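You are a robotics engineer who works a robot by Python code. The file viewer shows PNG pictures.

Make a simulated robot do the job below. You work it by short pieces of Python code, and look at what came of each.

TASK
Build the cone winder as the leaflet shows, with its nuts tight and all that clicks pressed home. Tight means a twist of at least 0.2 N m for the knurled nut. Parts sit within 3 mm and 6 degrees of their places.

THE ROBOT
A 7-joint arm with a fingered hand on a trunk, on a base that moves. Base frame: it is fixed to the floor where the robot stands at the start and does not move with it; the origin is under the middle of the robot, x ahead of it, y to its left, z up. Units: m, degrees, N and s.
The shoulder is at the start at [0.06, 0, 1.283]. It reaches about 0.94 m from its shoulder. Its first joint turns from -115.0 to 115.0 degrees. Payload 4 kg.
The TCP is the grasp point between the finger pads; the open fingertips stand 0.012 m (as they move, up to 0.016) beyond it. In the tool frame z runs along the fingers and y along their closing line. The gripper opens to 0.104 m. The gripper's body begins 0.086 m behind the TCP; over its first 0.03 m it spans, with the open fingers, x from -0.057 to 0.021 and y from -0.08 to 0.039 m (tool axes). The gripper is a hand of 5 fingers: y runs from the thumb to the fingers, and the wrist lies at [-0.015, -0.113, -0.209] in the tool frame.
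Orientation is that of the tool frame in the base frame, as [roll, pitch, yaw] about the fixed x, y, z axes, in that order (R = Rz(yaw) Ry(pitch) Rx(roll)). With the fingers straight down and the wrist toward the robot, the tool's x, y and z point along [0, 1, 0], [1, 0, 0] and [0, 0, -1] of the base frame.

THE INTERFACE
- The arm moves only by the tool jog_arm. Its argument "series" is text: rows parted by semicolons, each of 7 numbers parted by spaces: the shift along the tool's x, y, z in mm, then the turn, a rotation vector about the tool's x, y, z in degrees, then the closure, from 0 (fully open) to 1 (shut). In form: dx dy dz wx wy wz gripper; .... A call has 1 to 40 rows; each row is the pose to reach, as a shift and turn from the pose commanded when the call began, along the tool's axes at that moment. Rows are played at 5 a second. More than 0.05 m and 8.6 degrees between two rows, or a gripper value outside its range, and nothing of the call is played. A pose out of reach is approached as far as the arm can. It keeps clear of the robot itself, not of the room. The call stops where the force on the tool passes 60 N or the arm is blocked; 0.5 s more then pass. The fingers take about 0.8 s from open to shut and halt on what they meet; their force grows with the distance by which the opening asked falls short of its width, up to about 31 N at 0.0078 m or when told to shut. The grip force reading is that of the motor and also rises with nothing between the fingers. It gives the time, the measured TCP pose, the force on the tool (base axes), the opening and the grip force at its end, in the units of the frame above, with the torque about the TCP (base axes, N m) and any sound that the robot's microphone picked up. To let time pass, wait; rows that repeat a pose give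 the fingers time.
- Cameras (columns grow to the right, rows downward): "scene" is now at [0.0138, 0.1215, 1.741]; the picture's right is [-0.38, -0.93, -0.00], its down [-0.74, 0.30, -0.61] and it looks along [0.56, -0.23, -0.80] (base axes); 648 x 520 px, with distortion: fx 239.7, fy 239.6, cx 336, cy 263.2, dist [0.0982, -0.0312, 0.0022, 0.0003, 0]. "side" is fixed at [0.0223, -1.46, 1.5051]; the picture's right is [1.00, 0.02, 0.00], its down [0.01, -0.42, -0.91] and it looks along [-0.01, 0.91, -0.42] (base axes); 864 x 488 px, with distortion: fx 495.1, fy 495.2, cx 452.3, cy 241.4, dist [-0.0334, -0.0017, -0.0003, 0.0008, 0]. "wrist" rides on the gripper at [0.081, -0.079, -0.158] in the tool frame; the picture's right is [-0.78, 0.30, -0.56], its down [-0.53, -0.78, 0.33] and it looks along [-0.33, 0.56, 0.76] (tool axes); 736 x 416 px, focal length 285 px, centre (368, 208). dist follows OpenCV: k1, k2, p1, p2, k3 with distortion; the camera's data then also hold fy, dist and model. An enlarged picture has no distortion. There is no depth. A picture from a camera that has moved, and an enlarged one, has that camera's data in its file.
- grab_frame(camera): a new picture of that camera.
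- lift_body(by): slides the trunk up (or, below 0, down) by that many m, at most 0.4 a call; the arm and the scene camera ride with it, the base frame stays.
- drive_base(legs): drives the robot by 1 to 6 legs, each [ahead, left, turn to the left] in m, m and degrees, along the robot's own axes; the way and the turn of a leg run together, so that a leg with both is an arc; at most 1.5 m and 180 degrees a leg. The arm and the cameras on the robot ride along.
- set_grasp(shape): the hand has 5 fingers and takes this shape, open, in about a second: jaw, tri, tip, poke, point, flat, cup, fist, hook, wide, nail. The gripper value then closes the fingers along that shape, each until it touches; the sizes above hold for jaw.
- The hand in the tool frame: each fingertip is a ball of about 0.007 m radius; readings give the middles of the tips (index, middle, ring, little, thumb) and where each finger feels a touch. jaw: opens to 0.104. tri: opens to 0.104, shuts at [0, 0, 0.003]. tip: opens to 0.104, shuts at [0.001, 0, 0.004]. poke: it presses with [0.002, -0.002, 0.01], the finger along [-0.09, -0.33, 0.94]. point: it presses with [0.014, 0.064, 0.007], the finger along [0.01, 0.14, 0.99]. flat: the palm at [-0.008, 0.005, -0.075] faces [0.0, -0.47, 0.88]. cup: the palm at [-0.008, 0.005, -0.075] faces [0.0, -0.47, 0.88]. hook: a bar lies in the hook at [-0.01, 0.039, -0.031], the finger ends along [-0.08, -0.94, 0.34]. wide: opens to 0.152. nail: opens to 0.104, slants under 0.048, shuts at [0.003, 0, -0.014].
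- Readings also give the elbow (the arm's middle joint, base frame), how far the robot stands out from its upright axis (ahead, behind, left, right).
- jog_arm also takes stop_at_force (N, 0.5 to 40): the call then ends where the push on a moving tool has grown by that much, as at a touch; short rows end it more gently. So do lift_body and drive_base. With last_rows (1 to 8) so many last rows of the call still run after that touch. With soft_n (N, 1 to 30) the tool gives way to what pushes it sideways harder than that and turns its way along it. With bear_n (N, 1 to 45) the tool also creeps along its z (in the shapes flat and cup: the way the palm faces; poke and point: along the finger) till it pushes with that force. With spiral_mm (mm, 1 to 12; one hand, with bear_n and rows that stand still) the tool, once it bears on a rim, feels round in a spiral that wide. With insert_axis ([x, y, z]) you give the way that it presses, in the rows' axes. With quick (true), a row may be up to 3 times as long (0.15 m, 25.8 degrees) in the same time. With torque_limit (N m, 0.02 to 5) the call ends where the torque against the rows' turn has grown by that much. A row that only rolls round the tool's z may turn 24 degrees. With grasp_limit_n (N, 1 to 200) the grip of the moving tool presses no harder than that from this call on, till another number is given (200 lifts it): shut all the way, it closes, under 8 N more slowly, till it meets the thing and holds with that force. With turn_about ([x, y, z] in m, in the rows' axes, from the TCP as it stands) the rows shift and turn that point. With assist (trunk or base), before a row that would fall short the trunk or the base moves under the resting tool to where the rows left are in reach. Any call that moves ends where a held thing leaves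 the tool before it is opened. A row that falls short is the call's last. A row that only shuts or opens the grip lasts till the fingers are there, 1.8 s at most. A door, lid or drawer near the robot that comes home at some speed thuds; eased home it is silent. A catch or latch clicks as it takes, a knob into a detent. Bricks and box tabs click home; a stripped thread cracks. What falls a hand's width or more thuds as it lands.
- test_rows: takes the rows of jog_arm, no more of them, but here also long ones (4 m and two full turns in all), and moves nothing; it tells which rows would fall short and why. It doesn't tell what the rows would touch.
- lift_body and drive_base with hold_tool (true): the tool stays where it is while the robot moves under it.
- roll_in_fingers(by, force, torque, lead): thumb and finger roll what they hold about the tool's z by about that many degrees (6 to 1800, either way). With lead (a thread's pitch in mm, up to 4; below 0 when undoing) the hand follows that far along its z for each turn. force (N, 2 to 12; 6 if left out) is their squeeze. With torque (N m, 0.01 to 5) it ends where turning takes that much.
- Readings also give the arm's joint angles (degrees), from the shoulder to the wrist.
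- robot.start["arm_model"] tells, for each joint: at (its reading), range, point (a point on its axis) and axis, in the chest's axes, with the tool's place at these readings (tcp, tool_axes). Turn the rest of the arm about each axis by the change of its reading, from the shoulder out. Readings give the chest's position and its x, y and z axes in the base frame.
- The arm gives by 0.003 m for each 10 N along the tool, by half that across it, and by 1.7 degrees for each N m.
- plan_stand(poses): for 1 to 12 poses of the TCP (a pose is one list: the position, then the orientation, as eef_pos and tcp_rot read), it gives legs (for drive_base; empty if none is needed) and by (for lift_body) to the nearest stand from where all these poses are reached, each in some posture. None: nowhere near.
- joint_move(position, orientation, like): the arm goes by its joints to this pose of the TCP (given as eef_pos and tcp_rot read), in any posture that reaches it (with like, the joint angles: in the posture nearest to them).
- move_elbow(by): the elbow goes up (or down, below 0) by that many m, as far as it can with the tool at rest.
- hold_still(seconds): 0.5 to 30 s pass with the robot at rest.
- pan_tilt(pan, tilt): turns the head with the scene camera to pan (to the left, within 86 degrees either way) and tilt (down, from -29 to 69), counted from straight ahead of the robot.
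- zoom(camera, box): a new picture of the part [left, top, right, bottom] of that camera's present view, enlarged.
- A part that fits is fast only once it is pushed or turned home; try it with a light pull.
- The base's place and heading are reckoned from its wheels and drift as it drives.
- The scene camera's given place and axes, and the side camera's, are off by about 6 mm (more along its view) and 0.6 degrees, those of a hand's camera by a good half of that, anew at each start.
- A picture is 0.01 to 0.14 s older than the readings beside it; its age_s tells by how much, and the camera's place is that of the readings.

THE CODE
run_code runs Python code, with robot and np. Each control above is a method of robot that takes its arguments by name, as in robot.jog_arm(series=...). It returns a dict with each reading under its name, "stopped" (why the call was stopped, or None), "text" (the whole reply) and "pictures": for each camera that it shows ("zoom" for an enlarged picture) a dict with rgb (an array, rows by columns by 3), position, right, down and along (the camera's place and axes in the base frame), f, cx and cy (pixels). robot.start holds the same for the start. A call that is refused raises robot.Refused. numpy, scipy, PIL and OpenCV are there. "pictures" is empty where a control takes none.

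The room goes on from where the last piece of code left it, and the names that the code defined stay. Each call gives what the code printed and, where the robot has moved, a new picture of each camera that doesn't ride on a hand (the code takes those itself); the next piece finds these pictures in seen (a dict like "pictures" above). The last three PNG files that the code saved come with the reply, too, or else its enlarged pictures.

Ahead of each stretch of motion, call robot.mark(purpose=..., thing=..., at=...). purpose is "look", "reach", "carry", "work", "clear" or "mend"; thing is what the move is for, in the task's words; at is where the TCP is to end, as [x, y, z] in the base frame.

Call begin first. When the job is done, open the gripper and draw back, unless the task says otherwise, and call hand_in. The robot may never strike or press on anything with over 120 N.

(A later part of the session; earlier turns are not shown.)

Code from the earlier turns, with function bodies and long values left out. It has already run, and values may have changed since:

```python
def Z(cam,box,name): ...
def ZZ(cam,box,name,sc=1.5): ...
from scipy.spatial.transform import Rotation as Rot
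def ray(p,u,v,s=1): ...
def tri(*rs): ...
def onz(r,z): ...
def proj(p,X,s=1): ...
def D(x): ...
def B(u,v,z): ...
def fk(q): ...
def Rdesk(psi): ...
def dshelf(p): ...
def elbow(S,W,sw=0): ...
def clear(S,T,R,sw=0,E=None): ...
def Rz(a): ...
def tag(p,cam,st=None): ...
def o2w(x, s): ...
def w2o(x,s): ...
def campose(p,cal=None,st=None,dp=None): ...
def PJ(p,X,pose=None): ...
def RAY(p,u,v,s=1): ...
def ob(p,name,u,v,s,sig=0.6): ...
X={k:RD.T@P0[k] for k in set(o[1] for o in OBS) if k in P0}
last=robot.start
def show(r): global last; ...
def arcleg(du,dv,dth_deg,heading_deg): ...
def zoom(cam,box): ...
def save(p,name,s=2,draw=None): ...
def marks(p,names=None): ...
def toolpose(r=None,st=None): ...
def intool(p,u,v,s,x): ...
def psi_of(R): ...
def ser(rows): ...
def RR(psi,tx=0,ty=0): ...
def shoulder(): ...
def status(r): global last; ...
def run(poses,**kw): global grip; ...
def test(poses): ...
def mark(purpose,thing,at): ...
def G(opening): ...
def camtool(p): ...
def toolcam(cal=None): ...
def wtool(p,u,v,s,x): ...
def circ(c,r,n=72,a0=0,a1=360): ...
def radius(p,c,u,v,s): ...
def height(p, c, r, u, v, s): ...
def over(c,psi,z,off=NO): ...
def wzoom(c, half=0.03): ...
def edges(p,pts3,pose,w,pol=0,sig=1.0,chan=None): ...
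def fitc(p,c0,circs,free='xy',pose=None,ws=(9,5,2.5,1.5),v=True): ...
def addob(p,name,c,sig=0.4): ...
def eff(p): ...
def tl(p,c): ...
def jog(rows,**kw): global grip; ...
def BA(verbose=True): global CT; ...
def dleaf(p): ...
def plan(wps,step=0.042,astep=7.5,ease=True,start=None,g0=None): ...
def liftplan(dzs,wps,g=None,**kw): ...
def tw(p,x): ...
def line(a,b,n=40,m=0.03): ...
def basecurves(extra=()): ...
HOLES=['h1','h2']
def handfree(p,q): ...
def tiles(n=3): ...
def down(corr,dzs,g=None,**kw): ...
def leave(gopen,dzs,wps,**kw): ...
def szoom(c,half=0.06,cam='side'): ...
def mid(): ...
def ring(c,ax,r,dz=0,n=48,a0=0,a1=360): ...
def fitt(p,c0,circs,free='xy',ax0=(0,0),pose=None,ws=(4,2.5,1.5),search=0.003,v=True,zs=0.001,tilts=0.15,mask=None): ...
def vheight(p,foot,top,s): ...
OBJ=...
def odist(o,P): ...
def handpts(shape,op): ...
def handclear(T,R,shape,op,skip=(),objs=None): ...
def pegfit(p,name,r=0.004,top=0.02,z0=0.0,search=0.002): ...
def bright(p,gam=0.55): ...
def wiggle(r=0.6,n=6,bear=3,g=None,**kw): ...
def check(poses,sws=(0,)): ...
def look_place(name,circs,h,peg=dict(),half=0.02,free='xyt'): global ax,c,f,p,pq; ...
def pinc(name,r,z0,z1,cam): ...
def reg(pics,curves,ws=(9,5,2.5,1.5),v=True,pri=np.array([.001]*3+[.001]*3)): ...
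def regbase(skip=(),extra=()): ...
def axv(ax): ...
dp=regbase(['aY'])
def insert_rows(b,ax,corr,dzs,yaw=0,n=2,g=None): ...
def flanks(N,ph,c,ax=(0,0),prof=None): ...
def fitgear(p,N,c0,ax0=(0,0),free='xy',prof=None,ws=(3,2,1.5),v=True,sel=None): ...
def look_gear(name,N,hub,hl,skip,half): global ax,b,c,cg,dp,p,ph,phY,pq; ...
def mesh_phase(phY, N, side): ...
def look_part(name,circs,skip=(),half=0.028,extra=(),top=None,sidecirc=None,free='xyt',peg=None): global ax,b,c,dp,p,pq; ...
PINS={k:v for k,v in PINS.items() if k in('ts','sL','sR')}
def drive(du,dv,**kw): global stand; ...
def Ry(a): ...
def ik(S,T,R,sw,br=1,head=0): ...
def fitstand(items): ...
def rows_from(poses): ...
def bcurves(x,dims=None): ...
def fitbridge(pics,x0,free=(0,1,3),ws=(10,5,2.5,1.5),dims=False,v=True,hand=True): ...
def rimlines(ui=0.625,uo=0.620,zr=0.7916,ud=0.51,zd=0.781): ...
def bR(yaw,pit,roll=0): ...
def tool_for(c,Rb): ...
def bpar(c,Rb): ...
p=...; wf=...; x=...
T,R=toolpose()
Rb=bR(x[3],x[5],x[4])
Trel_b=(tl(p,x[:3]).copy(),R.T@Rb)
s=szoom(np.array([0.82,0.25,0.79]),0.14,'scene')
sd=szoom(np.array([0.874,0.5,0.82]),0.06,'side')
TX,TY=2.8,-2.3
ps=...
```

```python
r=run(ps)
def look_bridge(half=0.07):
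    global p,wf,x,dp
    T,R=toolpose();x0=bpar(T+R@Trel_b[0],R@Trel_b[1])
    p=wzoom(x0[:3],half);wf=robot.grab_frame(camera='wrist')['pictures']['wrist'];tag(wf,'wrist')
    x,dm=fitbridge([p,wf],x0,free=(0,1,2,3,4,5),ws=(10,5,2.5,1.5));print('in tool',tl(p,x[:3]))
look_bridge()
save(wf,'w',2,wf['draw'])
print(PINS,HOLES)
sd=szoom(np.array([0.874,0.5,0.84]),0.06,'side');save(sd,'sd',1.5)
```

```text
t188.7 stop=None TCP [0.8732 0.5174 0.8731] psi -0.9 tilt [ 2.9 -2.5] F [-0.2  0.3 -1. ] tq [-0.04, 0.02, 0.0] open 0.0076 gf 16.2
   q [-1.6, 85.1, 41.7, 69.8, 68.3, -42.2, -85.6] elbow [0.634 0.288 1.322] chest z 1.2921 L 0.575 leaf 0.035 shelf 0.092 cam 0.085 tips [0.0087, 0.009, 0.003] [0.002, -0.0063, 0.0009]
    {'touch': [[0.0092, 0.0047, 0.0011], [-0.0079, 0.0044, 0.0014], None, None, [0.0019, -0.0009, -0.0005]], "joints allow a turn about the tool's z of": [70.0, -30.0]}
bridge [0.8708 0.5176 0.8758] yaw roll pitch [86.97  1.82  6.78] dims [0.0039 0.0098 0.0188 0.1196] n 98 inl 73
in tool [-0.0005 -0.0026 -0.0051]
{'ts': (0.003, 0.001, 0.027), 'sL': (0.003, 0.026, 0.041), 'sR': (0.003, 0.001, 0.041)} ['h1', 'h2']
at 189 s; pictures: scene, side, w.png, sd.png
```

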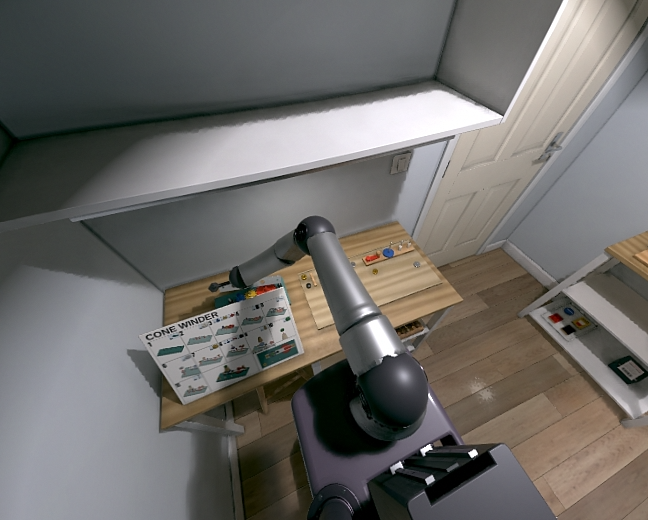

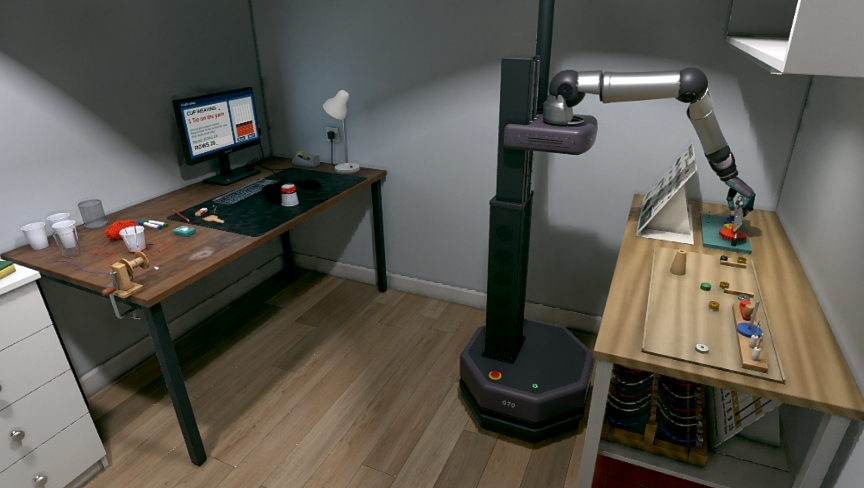

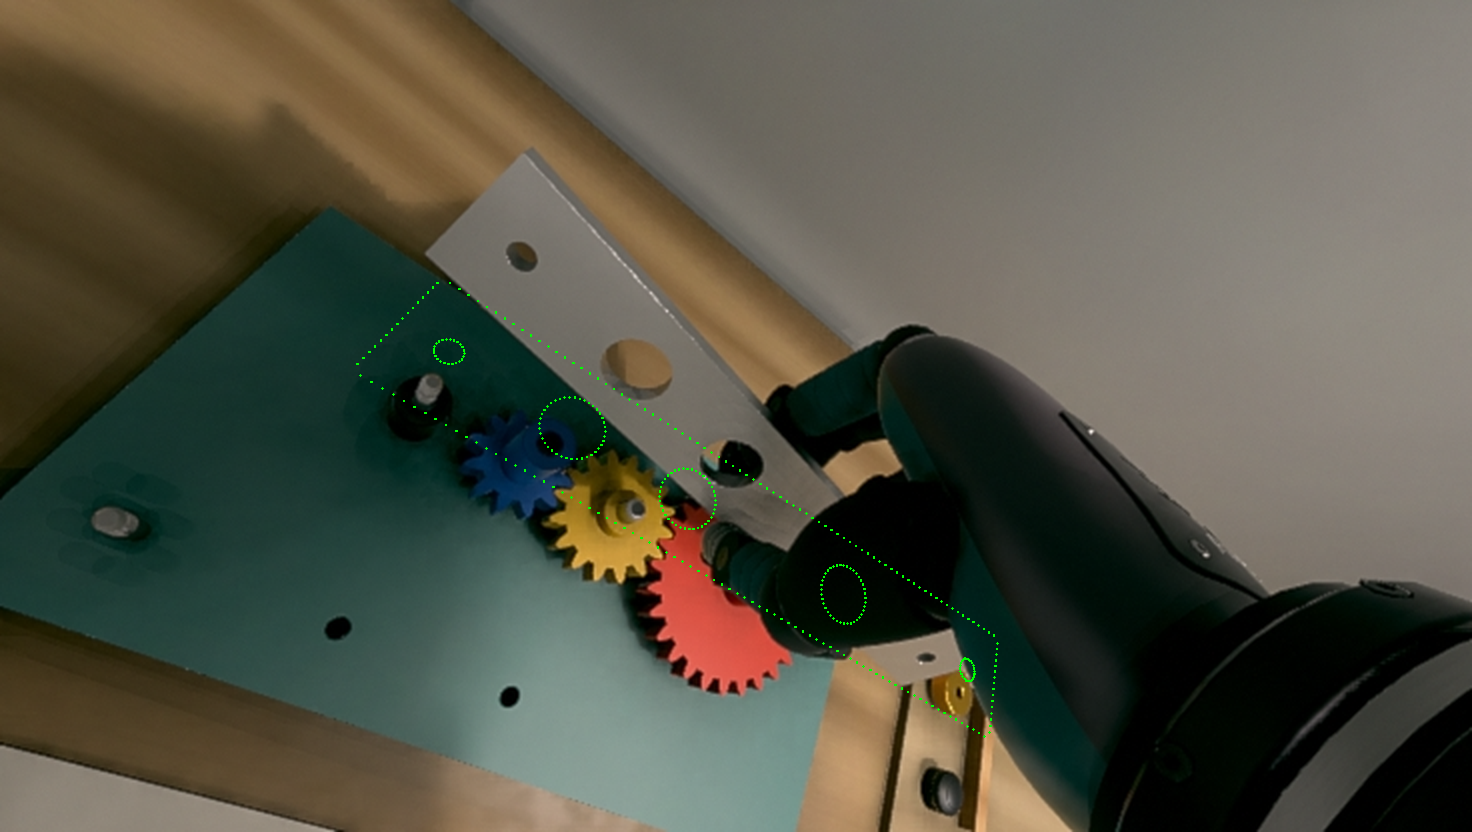

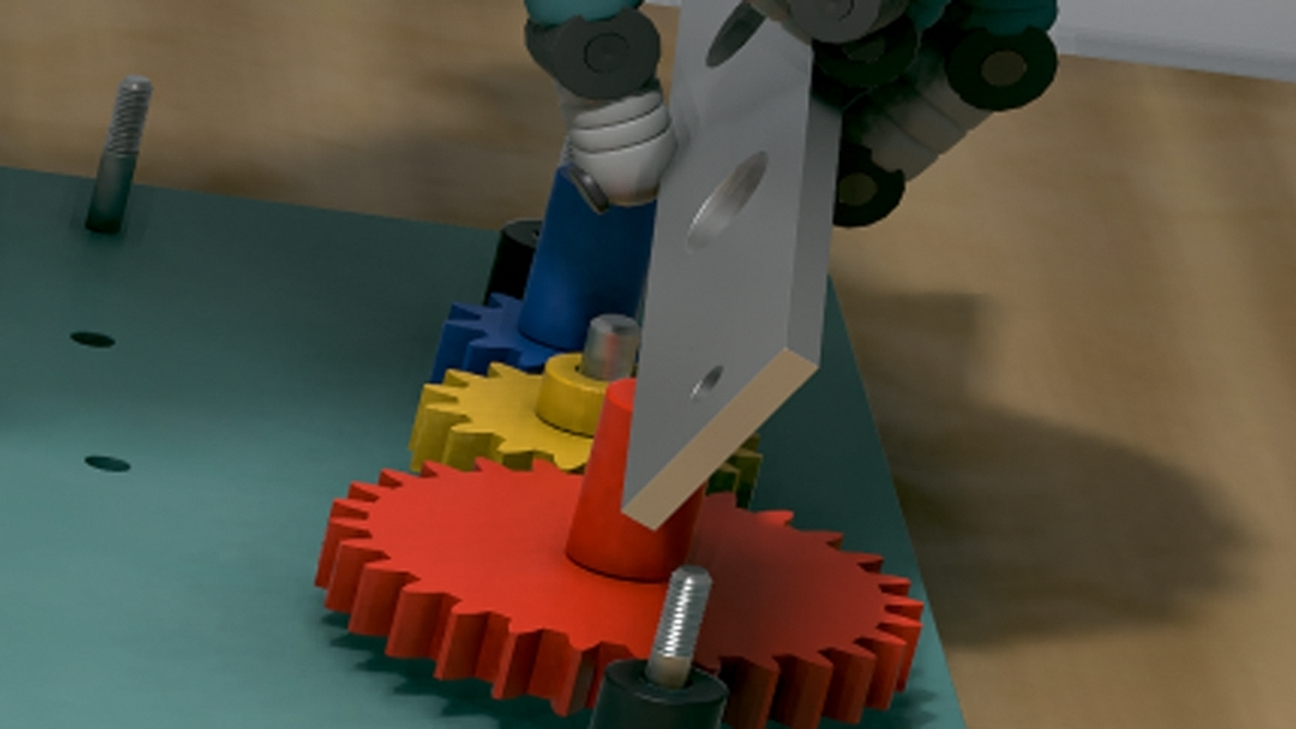

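```python
T,R=toolpose()
from itertools import product
# coarse pose from hand-picked points of the top face in the wrist picture
pts=np.array([[0.105,0,0],[0.065,0,0],[0.023,0,0],[-0.105,0,0],[0.1196,-0.0188,0],[0.1196,0.0188,0]])
uv=(np.array([[522,257],[636,369],[731,463],[926,658],[527,151],[426,253]])+.5)/2
def res(y): return (PJ(wf,pts@bR(y[3],y[5],y[4]).T+y[:3])-uv).ravel()
s_=least_squares(res,np.r_[T,np.radians([90,-50,0])],x_scale=[1e-3]*3+[1e-2]*3);x0=s_.x;print(x0[:3],np.degrees(x0[3:]),np.round(s_.fun,1))
x,dm=fitbridge([p,wf],x0,free=(0,1,2,3,4,5),ws=(5,2.5,1.5));print('in tool',tl(p,x[:3]))
Rb=bcurves(x)[1];print('long axis',Rb[:,0],'normal',Rb[:,2]);Rt=R.T@Rb;print('in tool',np.round(Rt,3))
for k in (0,1,4): print('tip in plate frame',Rb.T@(tw(p,np.array(last['fingertips'][k]))-x[:3]))
save(p,'w',2,p['draw'])
sd=szoom(np.array([0.874,0.5,0.87]),0.05,'side');save(sd,'sd',2,[(PJ(sd,cv_),(0,255,0)) for cv_ in bcurves(x,dm)[0]])
print(OBJ)
```

```text
[0.8797 0.5165 0.8858] [ 78.199  -61.2468 -11.3916] [ 0.3 -1.1  0.2 -0.1  0.1  0.3 -0.2  0.  -0.3  0.5 -0.1  0.4]
bridge [0.8796 0.5168 0.8857] yaw roll pitch [ 78.09 -63.4  -13.03] dims [0.0039 0.0098 0.0188 0.1196] n 195 inl 193
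in tool [-0.0015  0.0057 -0.0153]
long axis [0.0911 0.9791 0.182 ] normal [-0.9043  0.0048  0.4269]
in tool [[ 0.971  0.236 -0.027]
 [ 0.066 -0.375 -0.925]
 [-0.228  0.896 -0.38 ]]
tip in plate frame [ 0.006   0.0176 -0.0103]
tip in plate frame [-0.0098  0.0133 -0.0099]
tip in plate frame [-0.001   0.0199  0.0048]
{'bar1': ('box', 0.8225, 0.897, 0.2528, 0.2618, 0.798), 'bar2': ('box', 0.8215, 0.896, 0.063, 0.072, 0.798), 'rim': ('box', 0.9145, 0.921, -0.31, 0.32, 0.7912), 'rack': ('box', 0.834, 0.884, -0.287, -0.012, 0.7998), 'green': ('cyl', 0.7705, 0.072, 0.015, 0.8002), 'disc1': ('cyl', np.float64(0.8685579918244498), np.float64(0.04747134223563998), 0.015, np.float64(0.7945859262378668)), 'nut2': ('cyl', np.float64(0.8220439798483767), np.float64(0.09561089145795146), 0.0135, np.float64(0.8005792109815048)), 'nut3': ('cyl', np.float64(0.7872432667270024), np.float64(-0.03455431505604533), 0.0135, np.float64(0.8006846577681567)), 'nut1': ('cyl', np.float64(0.8868066143528481), np.float64(0.2941410668891744), 0.0135, np.float64(0.8006464131430834)), 'black': ('cyl', 0.833, 0.288, 0.0115, 0.8032), 'cone': ('cyl', np.float64(0.696829210803837), np.float64(0.1501205233833013), 0.021, np.float64(0.8566772445628441)), 'disc2': ('cyl', np.float64(0.7511536131887587), np.float64(-0.2472829414171117), 0.015, np.float64(0.7946604390080713)), 'crankh': ('cyl', 0.859, -0.033, 0.012, 0.82), 'crankk': ('cyl', 0.859, -0.086, 0.01, 0.84), 'plat': ('cyl', np.float64(0.858747378912295), np.float64(-0.14661856959453157), 0.027, 0.809), 'shaft': ('cyl', np.float64(0.858747378912295), np.float64(-0.14661856959453157), 0.004, np.float64(0.8873037072341872)), 'g1b': ('cyl', np.float64(0.8588934105001714), np.float64(-0.21177064573808796), 0.007, 0.831), 'g1r': ('box', np.float64(0.8568934105001714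), np.float64(0.8608934105001714), np.float64(-0.22027064573808797), np.float64(-0.20327064573808795), 0.872), 'g2b': ('cyl', np.float64(0.8585478512379283), np.float64(-0.26210248112753937), 0.007, 0.831), 'g2r': ('box', np.float64(0.8565478512379283), np.float64(0.8605478512379283), np.float64(-0.2706024811275394), np.float64(-0.25360248112753936), 0.872), 'hubB': ('cyl', np.float64(0.8745416922595466), np.float64(0.580265922582654), 0.009, 0.8425), 'hubR': ('cyl', np.float64(0.873743068625116), np.float64(0.47249425439986625), 0.009, 0.8425), 'gB': ('cyl', np.float64(0.8745416922595466), np.float64(0.580265922582654), 0.0206, 0.8137), 'gR': ('cyl', np.float64(0.873743068625116), np.float64(0.47249425439986625), 0.0446, 0.8137), 'gY': ('cyl', np.float64(0.8743177023003663), np.float64(0.5383929571282322), 0.0266, 0.8137), 'pY': ('cyl', np.float64(0.8743177023003663), np.float64(0.5383929571282322), 0.004, 0.8333), 'sL': ('cyl', np.float64(0.8750576685361992), np.float64(0.6204350302011141), 0.003, 0.838), 'sR': ('cyl', np.float64(0.8734033146343061), np.float64(0.41045169167672385), 0.003, 0.838), 'ts': ('cyl', np.float64(0.8073644734222667), np.float64(0.6611158797774754), 0.003, 0.8235)}
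at 189 s; pictures: w.png, sd.png
```

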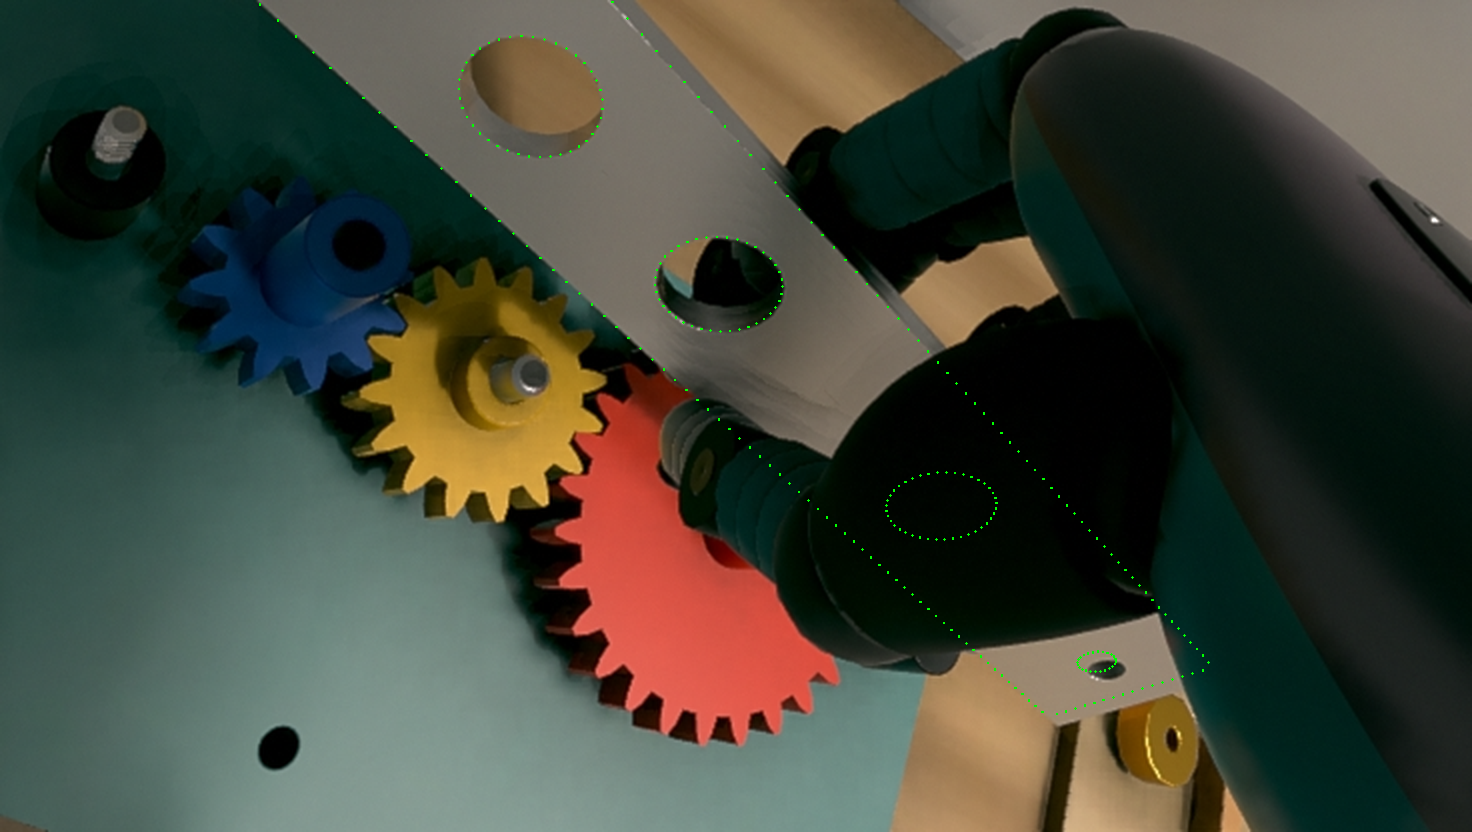

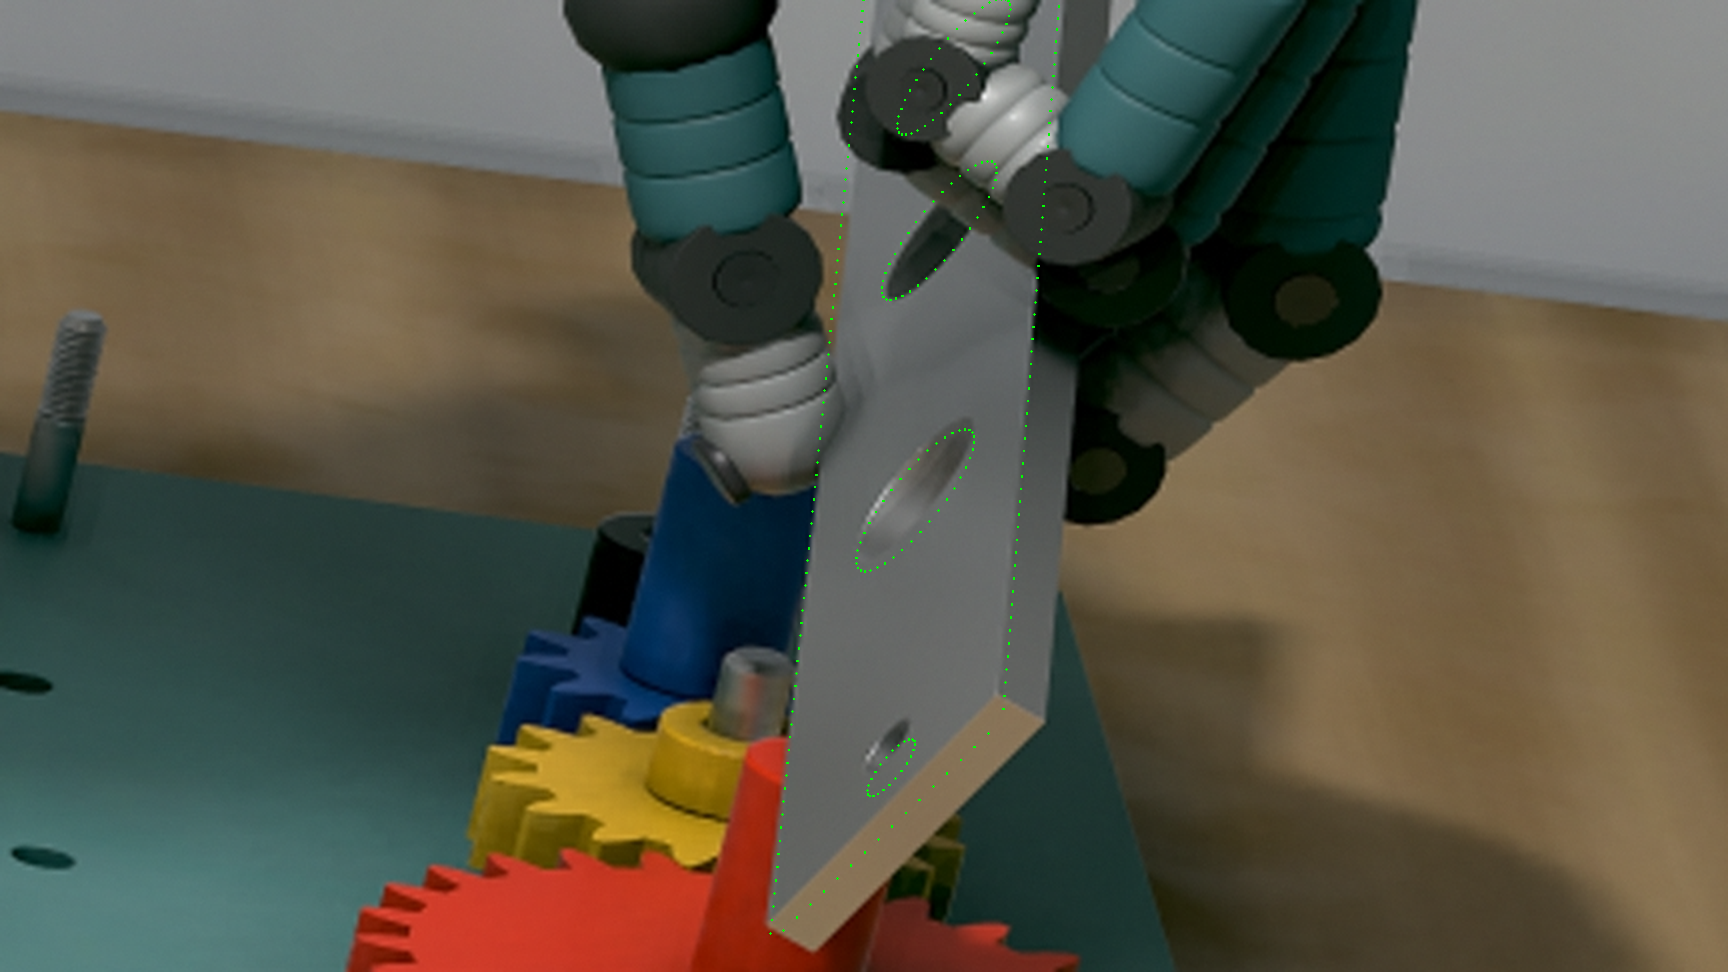

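```python
T,R=toolpose();Rb=bcurves(x)[1];Trel_b=(tl(p,x[:3]).copy(),R.T@Rb)
a=Rb[:,0];k=np.cross(a,[0,1,0]);Q=Rot.from_rotvec(k/np.linalg.norm(k)*np.arccos(a[1])).as_matrix()
Rt=Q@R;pz=psi_of(Rt);w=np.degrees(Rot.from_matrix(Rdesk(pz).T@Rt).as_rotvec());print(pz,w)
Rb_t=Rt@Trel_b[1];edge=Rt@Trel_b[0]+Rb_t@np.array([0,0.0188,-0.005]);print('edge from TCP',edge,'normal',Rb_t[:,2])
Tt=np.array([0.846,0.157,0.798])-edge;print('target TCP',Tt)
for k in(0,1,4): print(Tt+Rt@np.array(last['fingertips'][k]))
ps=plan([(0.874,0.495,0.886,pz*0.6,1,w[0],w[1]*0.5-1),(0.872,0.38,0.888,pz,1,w[0],w[1]),(0.858,0.23,0.862,pz,1,w[0],w[1]),(Tt[0],Tt[1],Tt[2]+0.018,pz,1,w[0],w[1])],step=0.034)
check(ps,(0,35));r=test(ps)
for t,R_,g in ps:
    P=np.array([[a_,0.0188,-0.005] for a_ in np.linspace(-0.1196,0.1196,60)])@(R_@Trel_b[1]).T+t+R_@Trel_b[0]
    m=P[P[:,1]>0.40];print(np.round(t,3),'edge z',np.round(P[[0,-1],2],3),'over winder',None if not len(m) else round(m[:,2].min(),3),'leaf %.3f'%clear(shoulder(),t,R_,35)[1])
```

```text
3.7680177942871524 [  3.1428 -13.009   -0.3584]
edge from TCP [ 0.0029  0.0024 -0.0042] normal [-0.9045  0.      0.4265]
target TCP [0.8431 0.1546 0.8022]
[0.8513 0.163  0.7968]
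[0.8527 0.1471 0.8009]
[0.8366 0.1559 0.8012]
sw 0 rows 13 Lmax 0.571  forearm-leaflet 0.040  shelf 0.071  cam 0.070
sw 35 rows 13 Lmax 0.571  forearm-leaflet 0.040  shelf 0.076  cam 0.070
test: every row is in reach
fingertips at the last pose, as now bent (base frame): [[0.852, -0.164, 0.812], [0.847, -0.18, 0.816], [0.837, -0.178, 0.887], [0.834, -0.188, 0.894], [0.836, -0.166, 0.817]]
[0.874 0.505 0.883] edge z [0.864 0.894] over winder 0.865 leaf 0.042
[0.874 0.473 0.887] edge z [0.875 0.89 ] over winder 0.878 leaf 0.043
[0.873 0.44  0.888] edge z [0.88  0.887] over winder 0.882 leaf 0.042
[0.873 0.407 0.888] edge z [0.883 0.884] over winder 0.884 leaf 0.041
[0.872 0.374 0.888] edge z [0.884 0.884] over winder 0.884 leaf 0.040
[0.87  0.341 0.886] edge z [0.881 0.881] over winder 0.881 leaf 0.044
[0.867 0.309 0.881] edge z [0.877 0.877] over winder 0.877 leaf 0.056
[0.864 0.277 0.874] edge z [0.87 0.87] over winder None leaf 0.075
[0.86  0.245 0.866] edge z [0.862 0.862] over winder None leaf 0.098
[0.856 0.214 0.856] edge z [0.852 0.852] over winder None leaf 0.124
[0.85  0.185 0.842] edge z [0.837 0.837] over winder None leaf 0.149
[0.845 0.164 0.827] edge z [0.823 0.823] over winder None leaf 0.170
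[0.843 0.155 0.82 ] edge z [0.816 0.816] over winder None leaf 0.178
at 189 s; pictures: scene, side
```

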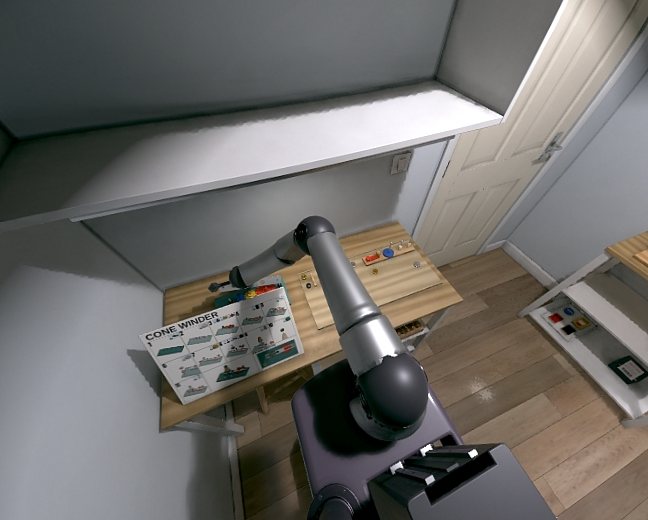

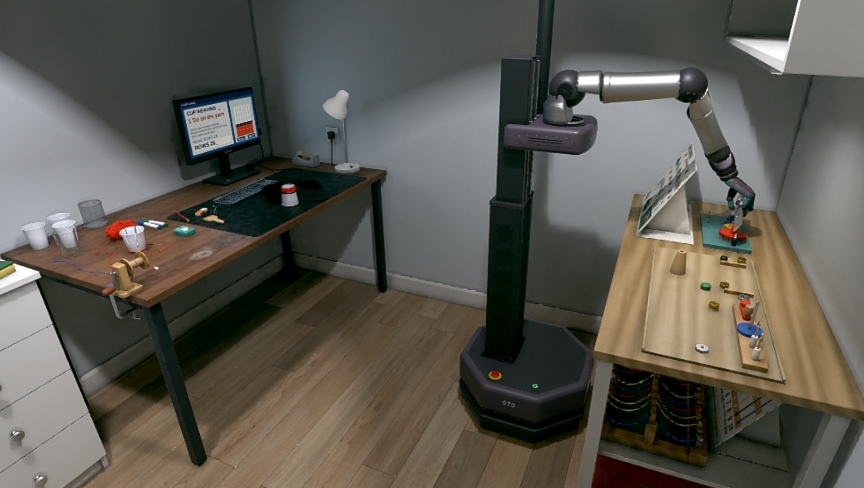

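```python
mark('mend','bridge',Tt)
r=run(ps,grasp_limit_n=9)
look_bridge()
T,R=toolpose();Rb=bcurves(x)[1];print('long axis',Rb[:,0],'normal',Rb[:,2]);print('lower edge',np.array([[a_,0.0188,-0.005] for a_ in(-0.1196,-0.09,0,0.1,0.1196)])@Rb.T+x[:3])
save(wf,'w',2,wf['draw'])
sd=szoom(np.array([0.855,0.15,0.82]),0.06,'side');save(sd,'sd',2,[(PJ(sd,cv_),(0,255,0)) for cv_ in bcurves(x)[0]])
```

```text
t192.6 stop=None TCP [0.8436 0.1529 0.8186] psi 3.4 tilt [  3.  -13.1] F [-0.1  0.3 -1.8] tq [0.01, 0.02, -0.03] open 0.0075 gf 9.0
   q [33.9, 84.3, 29.4, 81.2, 36.7, -25.1, -86.5] elbow [0.575 0.085 1.326] chest z 1.2922 L 0.533 leaf 0.180 shelf 0.141 cam 0.148 tips [0.0086, 0.0089, 0.0038] [0.0019, -0.0073, 0.001]
    {'touch': [[0.0078, 0.0047, 0.0014], [-0.0098, 0.0053, 0.002], None, None, [0.0012, -0.0011, 0.0005]], "joints allow a turn about the tool's z of": [140.0, -110.0]}
bridge [0.8501 0.1541 0.835 ] yaw roll pitch [ 90.44 -57.39   0.07] dims [0.0039 0.0098 0.0188 0.1196] n 151 inl 137
in tool [-0.0027  0.0058 -0.0172]
long axis [-0.0072  1.     -0.0011] normal [-0.8424 -0.0055  0.5389]
lower edge [[0.845  0.0345 0.8166]
 [0.8448 0.0641 0.8166]
 [0.8442 0.1541 0.8165]
 [0.8435 0.2541 0.8164]
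 [0.8433 0.2737 0.8164]]
at 193 s; pictures: scene, side, w.png, sd.png
```

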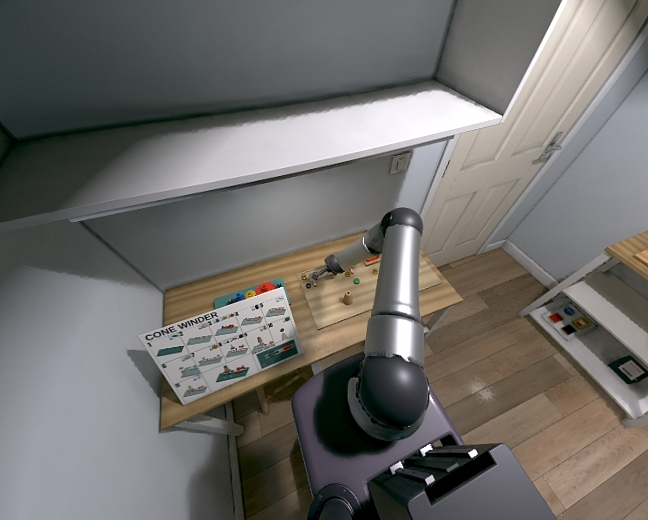

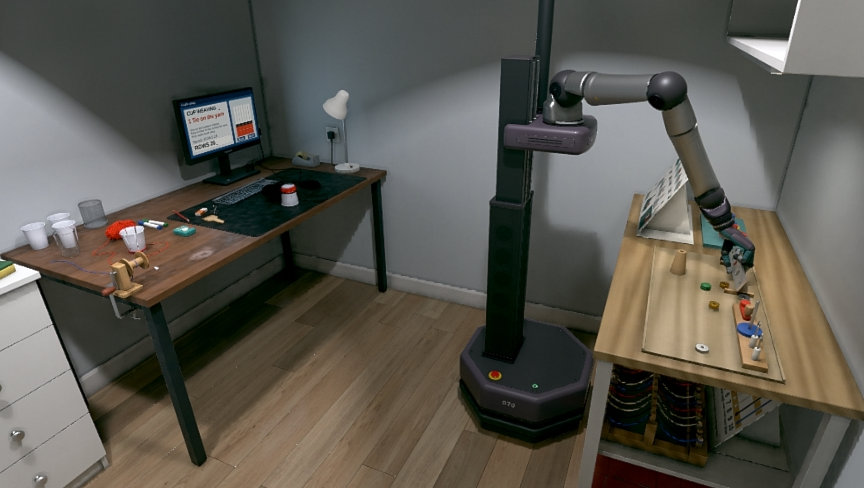

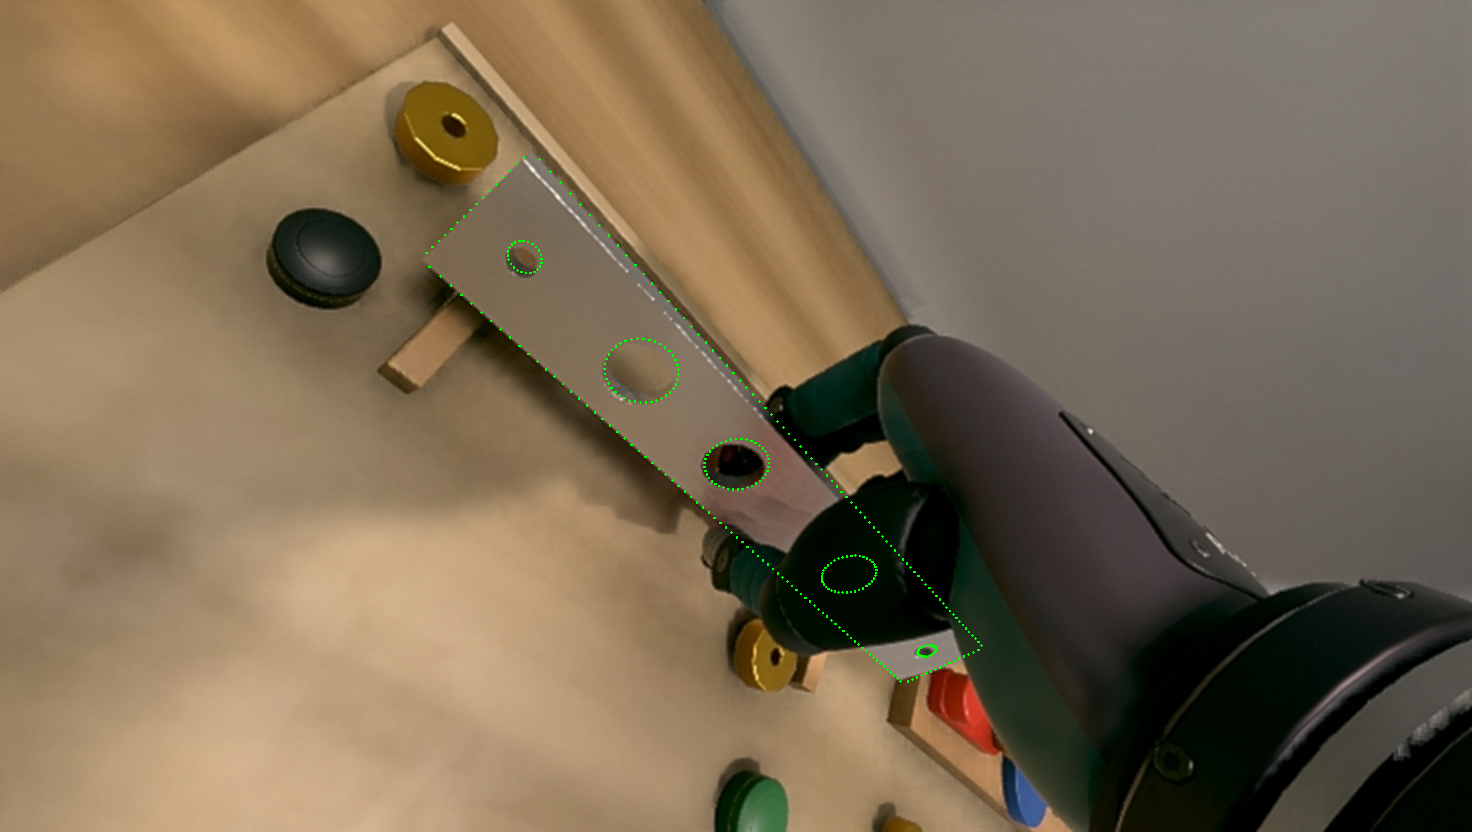

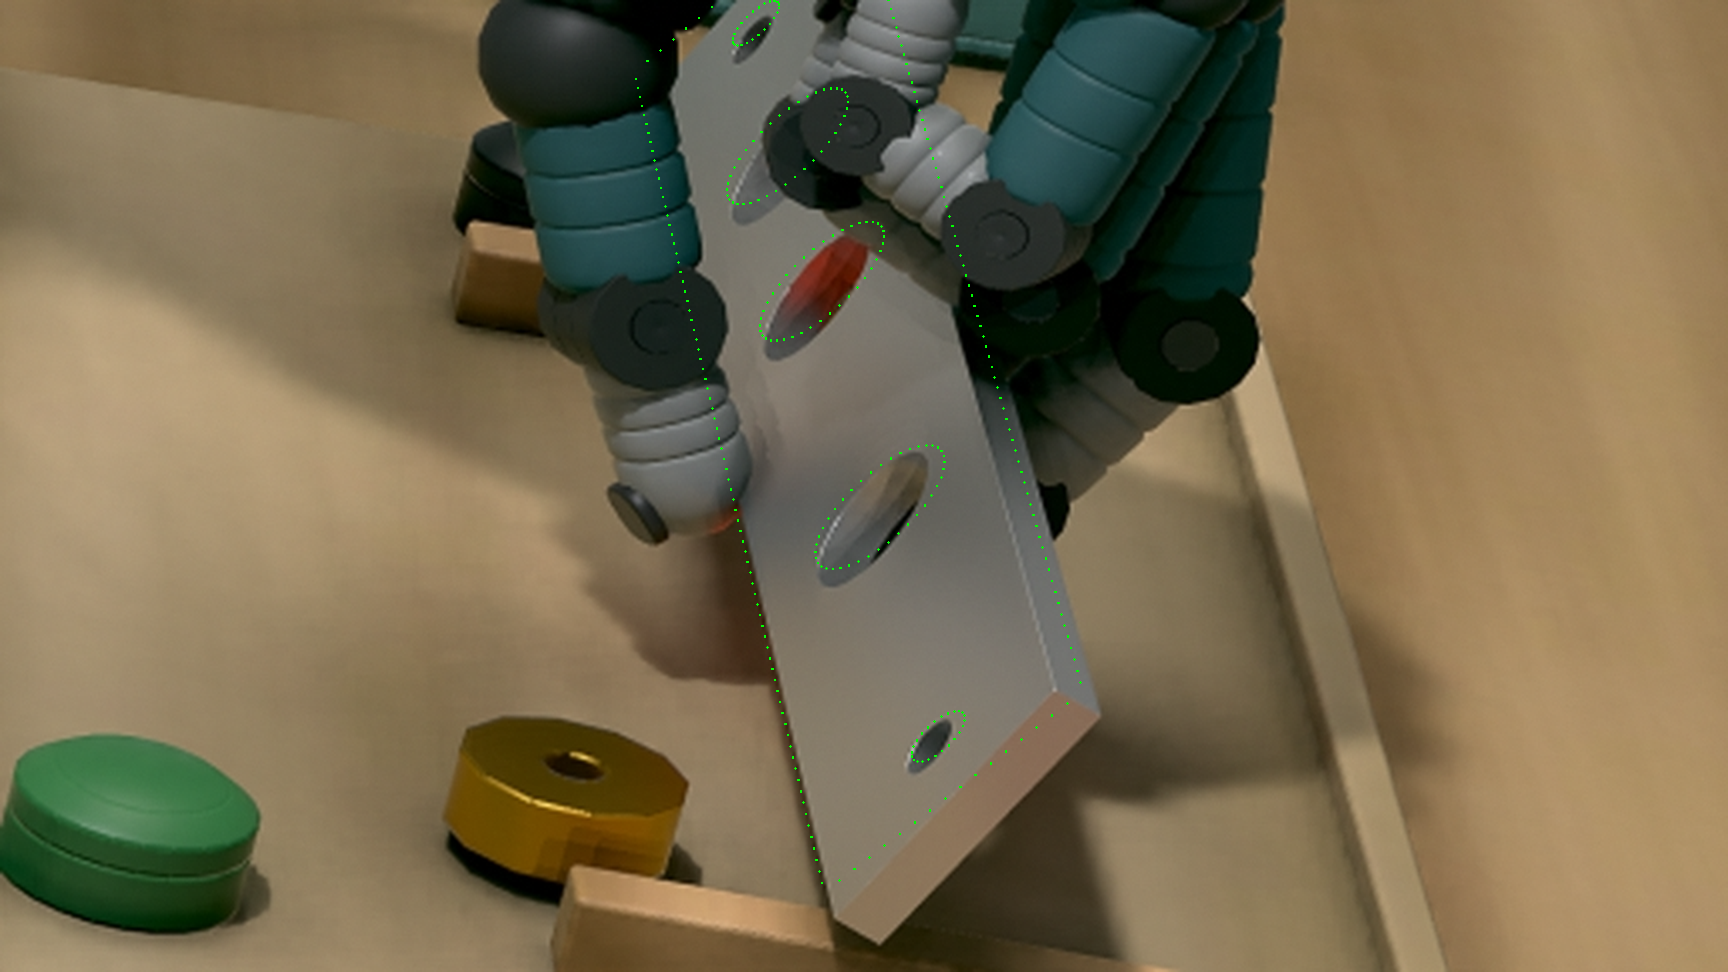

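```python
r=down((0,0.002),[6,11,14,16],stop_at_force=3)
T,R=toolpose();z1=T[2]
ps=[]
for s_,op,ty in [(0.08,0.014,-13),(0.2,0.020,-13),(0.35,0.026,-12),(0.5,0.032,-10),(0.65,0.039,-7),(0.8,0.046,-4),(0.93,0.052,-1.5),(1,0.056,0)]:
    f=1-ty/-13
    ps.append((np.array([T[0]+(0.865-T[0])*s_,T[1],z1+(0.8035-z1)*s_]),RR(3.4*(1-f),3*(1-f),ty),G(op)))
r=run(ps,stop_at_force=4)
x0=np.array([0.865,0.156,0.803,np.radians(90),0,0])
p=wzoom(x0[:3],0.07);wf=robot.grab_frame(camera='wrist')['pictures']['wrist'];tag(wf,'wrist')
x,dm=fitbridge([p,wf],x0,free=(0,1,2,3,4,5),ws=(20,10,5,2.5,1.5));print(tl(p,x[:3]));save(wf,'w',2,wf['draw'])
sd=szoom(np.array([0.855,0.15,0.81]),0.06,'side');save(sd,'sd',2,[(PJ(sd,cv_),(0,255,0)) for cv_ in bcurves(x)[0]])
```

```text
t193.7 stop=None TCP [0.8432 0.1555 0.803 ] psi 3.3 tilt [  3.  -13.1] F [-0.4  0.   0. ] tq [-0.01, 0.03, 0.0] open 0.0073 gf 8.6
   q [33.4, 86.7, 29.4, 79.3, 35.2, -25.4, -85.7] elbow [0.575 0.088 1.312] chest z 1.2923 L 0.540 leaf 0.178 shelf 0.148 cam 0.150 tips [0.0089, 0.0087, 0.0029] [0.0019, -0.0073, 0.001]
    {'touch': [[0.0082, 0.0044, 0.0007], [-0.0098, 0.0059, 0.002], None, None, [0.0006, -0.0019, 0.0003]], "joints allow a turn about the tool's z of": [130.0, -110.0]}
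t195.7 stop=None TCP [0.8652 0.1558 0.803 ] psi 0.4 tilt [0.2 0. ] F [-0.  -0.2 -0.5] tq [0.04, -0.01, 0.02] open 0.0561 gf 0.0
   q [39.4, 90.1, 34.1, 73.5, 33.5, -13.7, -82.8] elbow [0.555 0.056 1.292] chest z 1.2923 L 0.562 leaf 0.222 shelf 0.175 cam 0.180 tips [0.0088, 0.0346, 0.0044] [-0.0006, -0.0365, 0.0021]
    {"joints allow a turn about the tool's z of": [130.0, -90.0]}
bridge [0.8589 0.1552 0.8002] yaw roll pitch [ 95.05  30.83 -14.85] dims [0.0039 0.0098 0.0188 0.1196] n 89 inl 73
[ 0.0012 -0.0053  0.0025]
at 196 s; pictures: scene, side, w.png, sd.png
```

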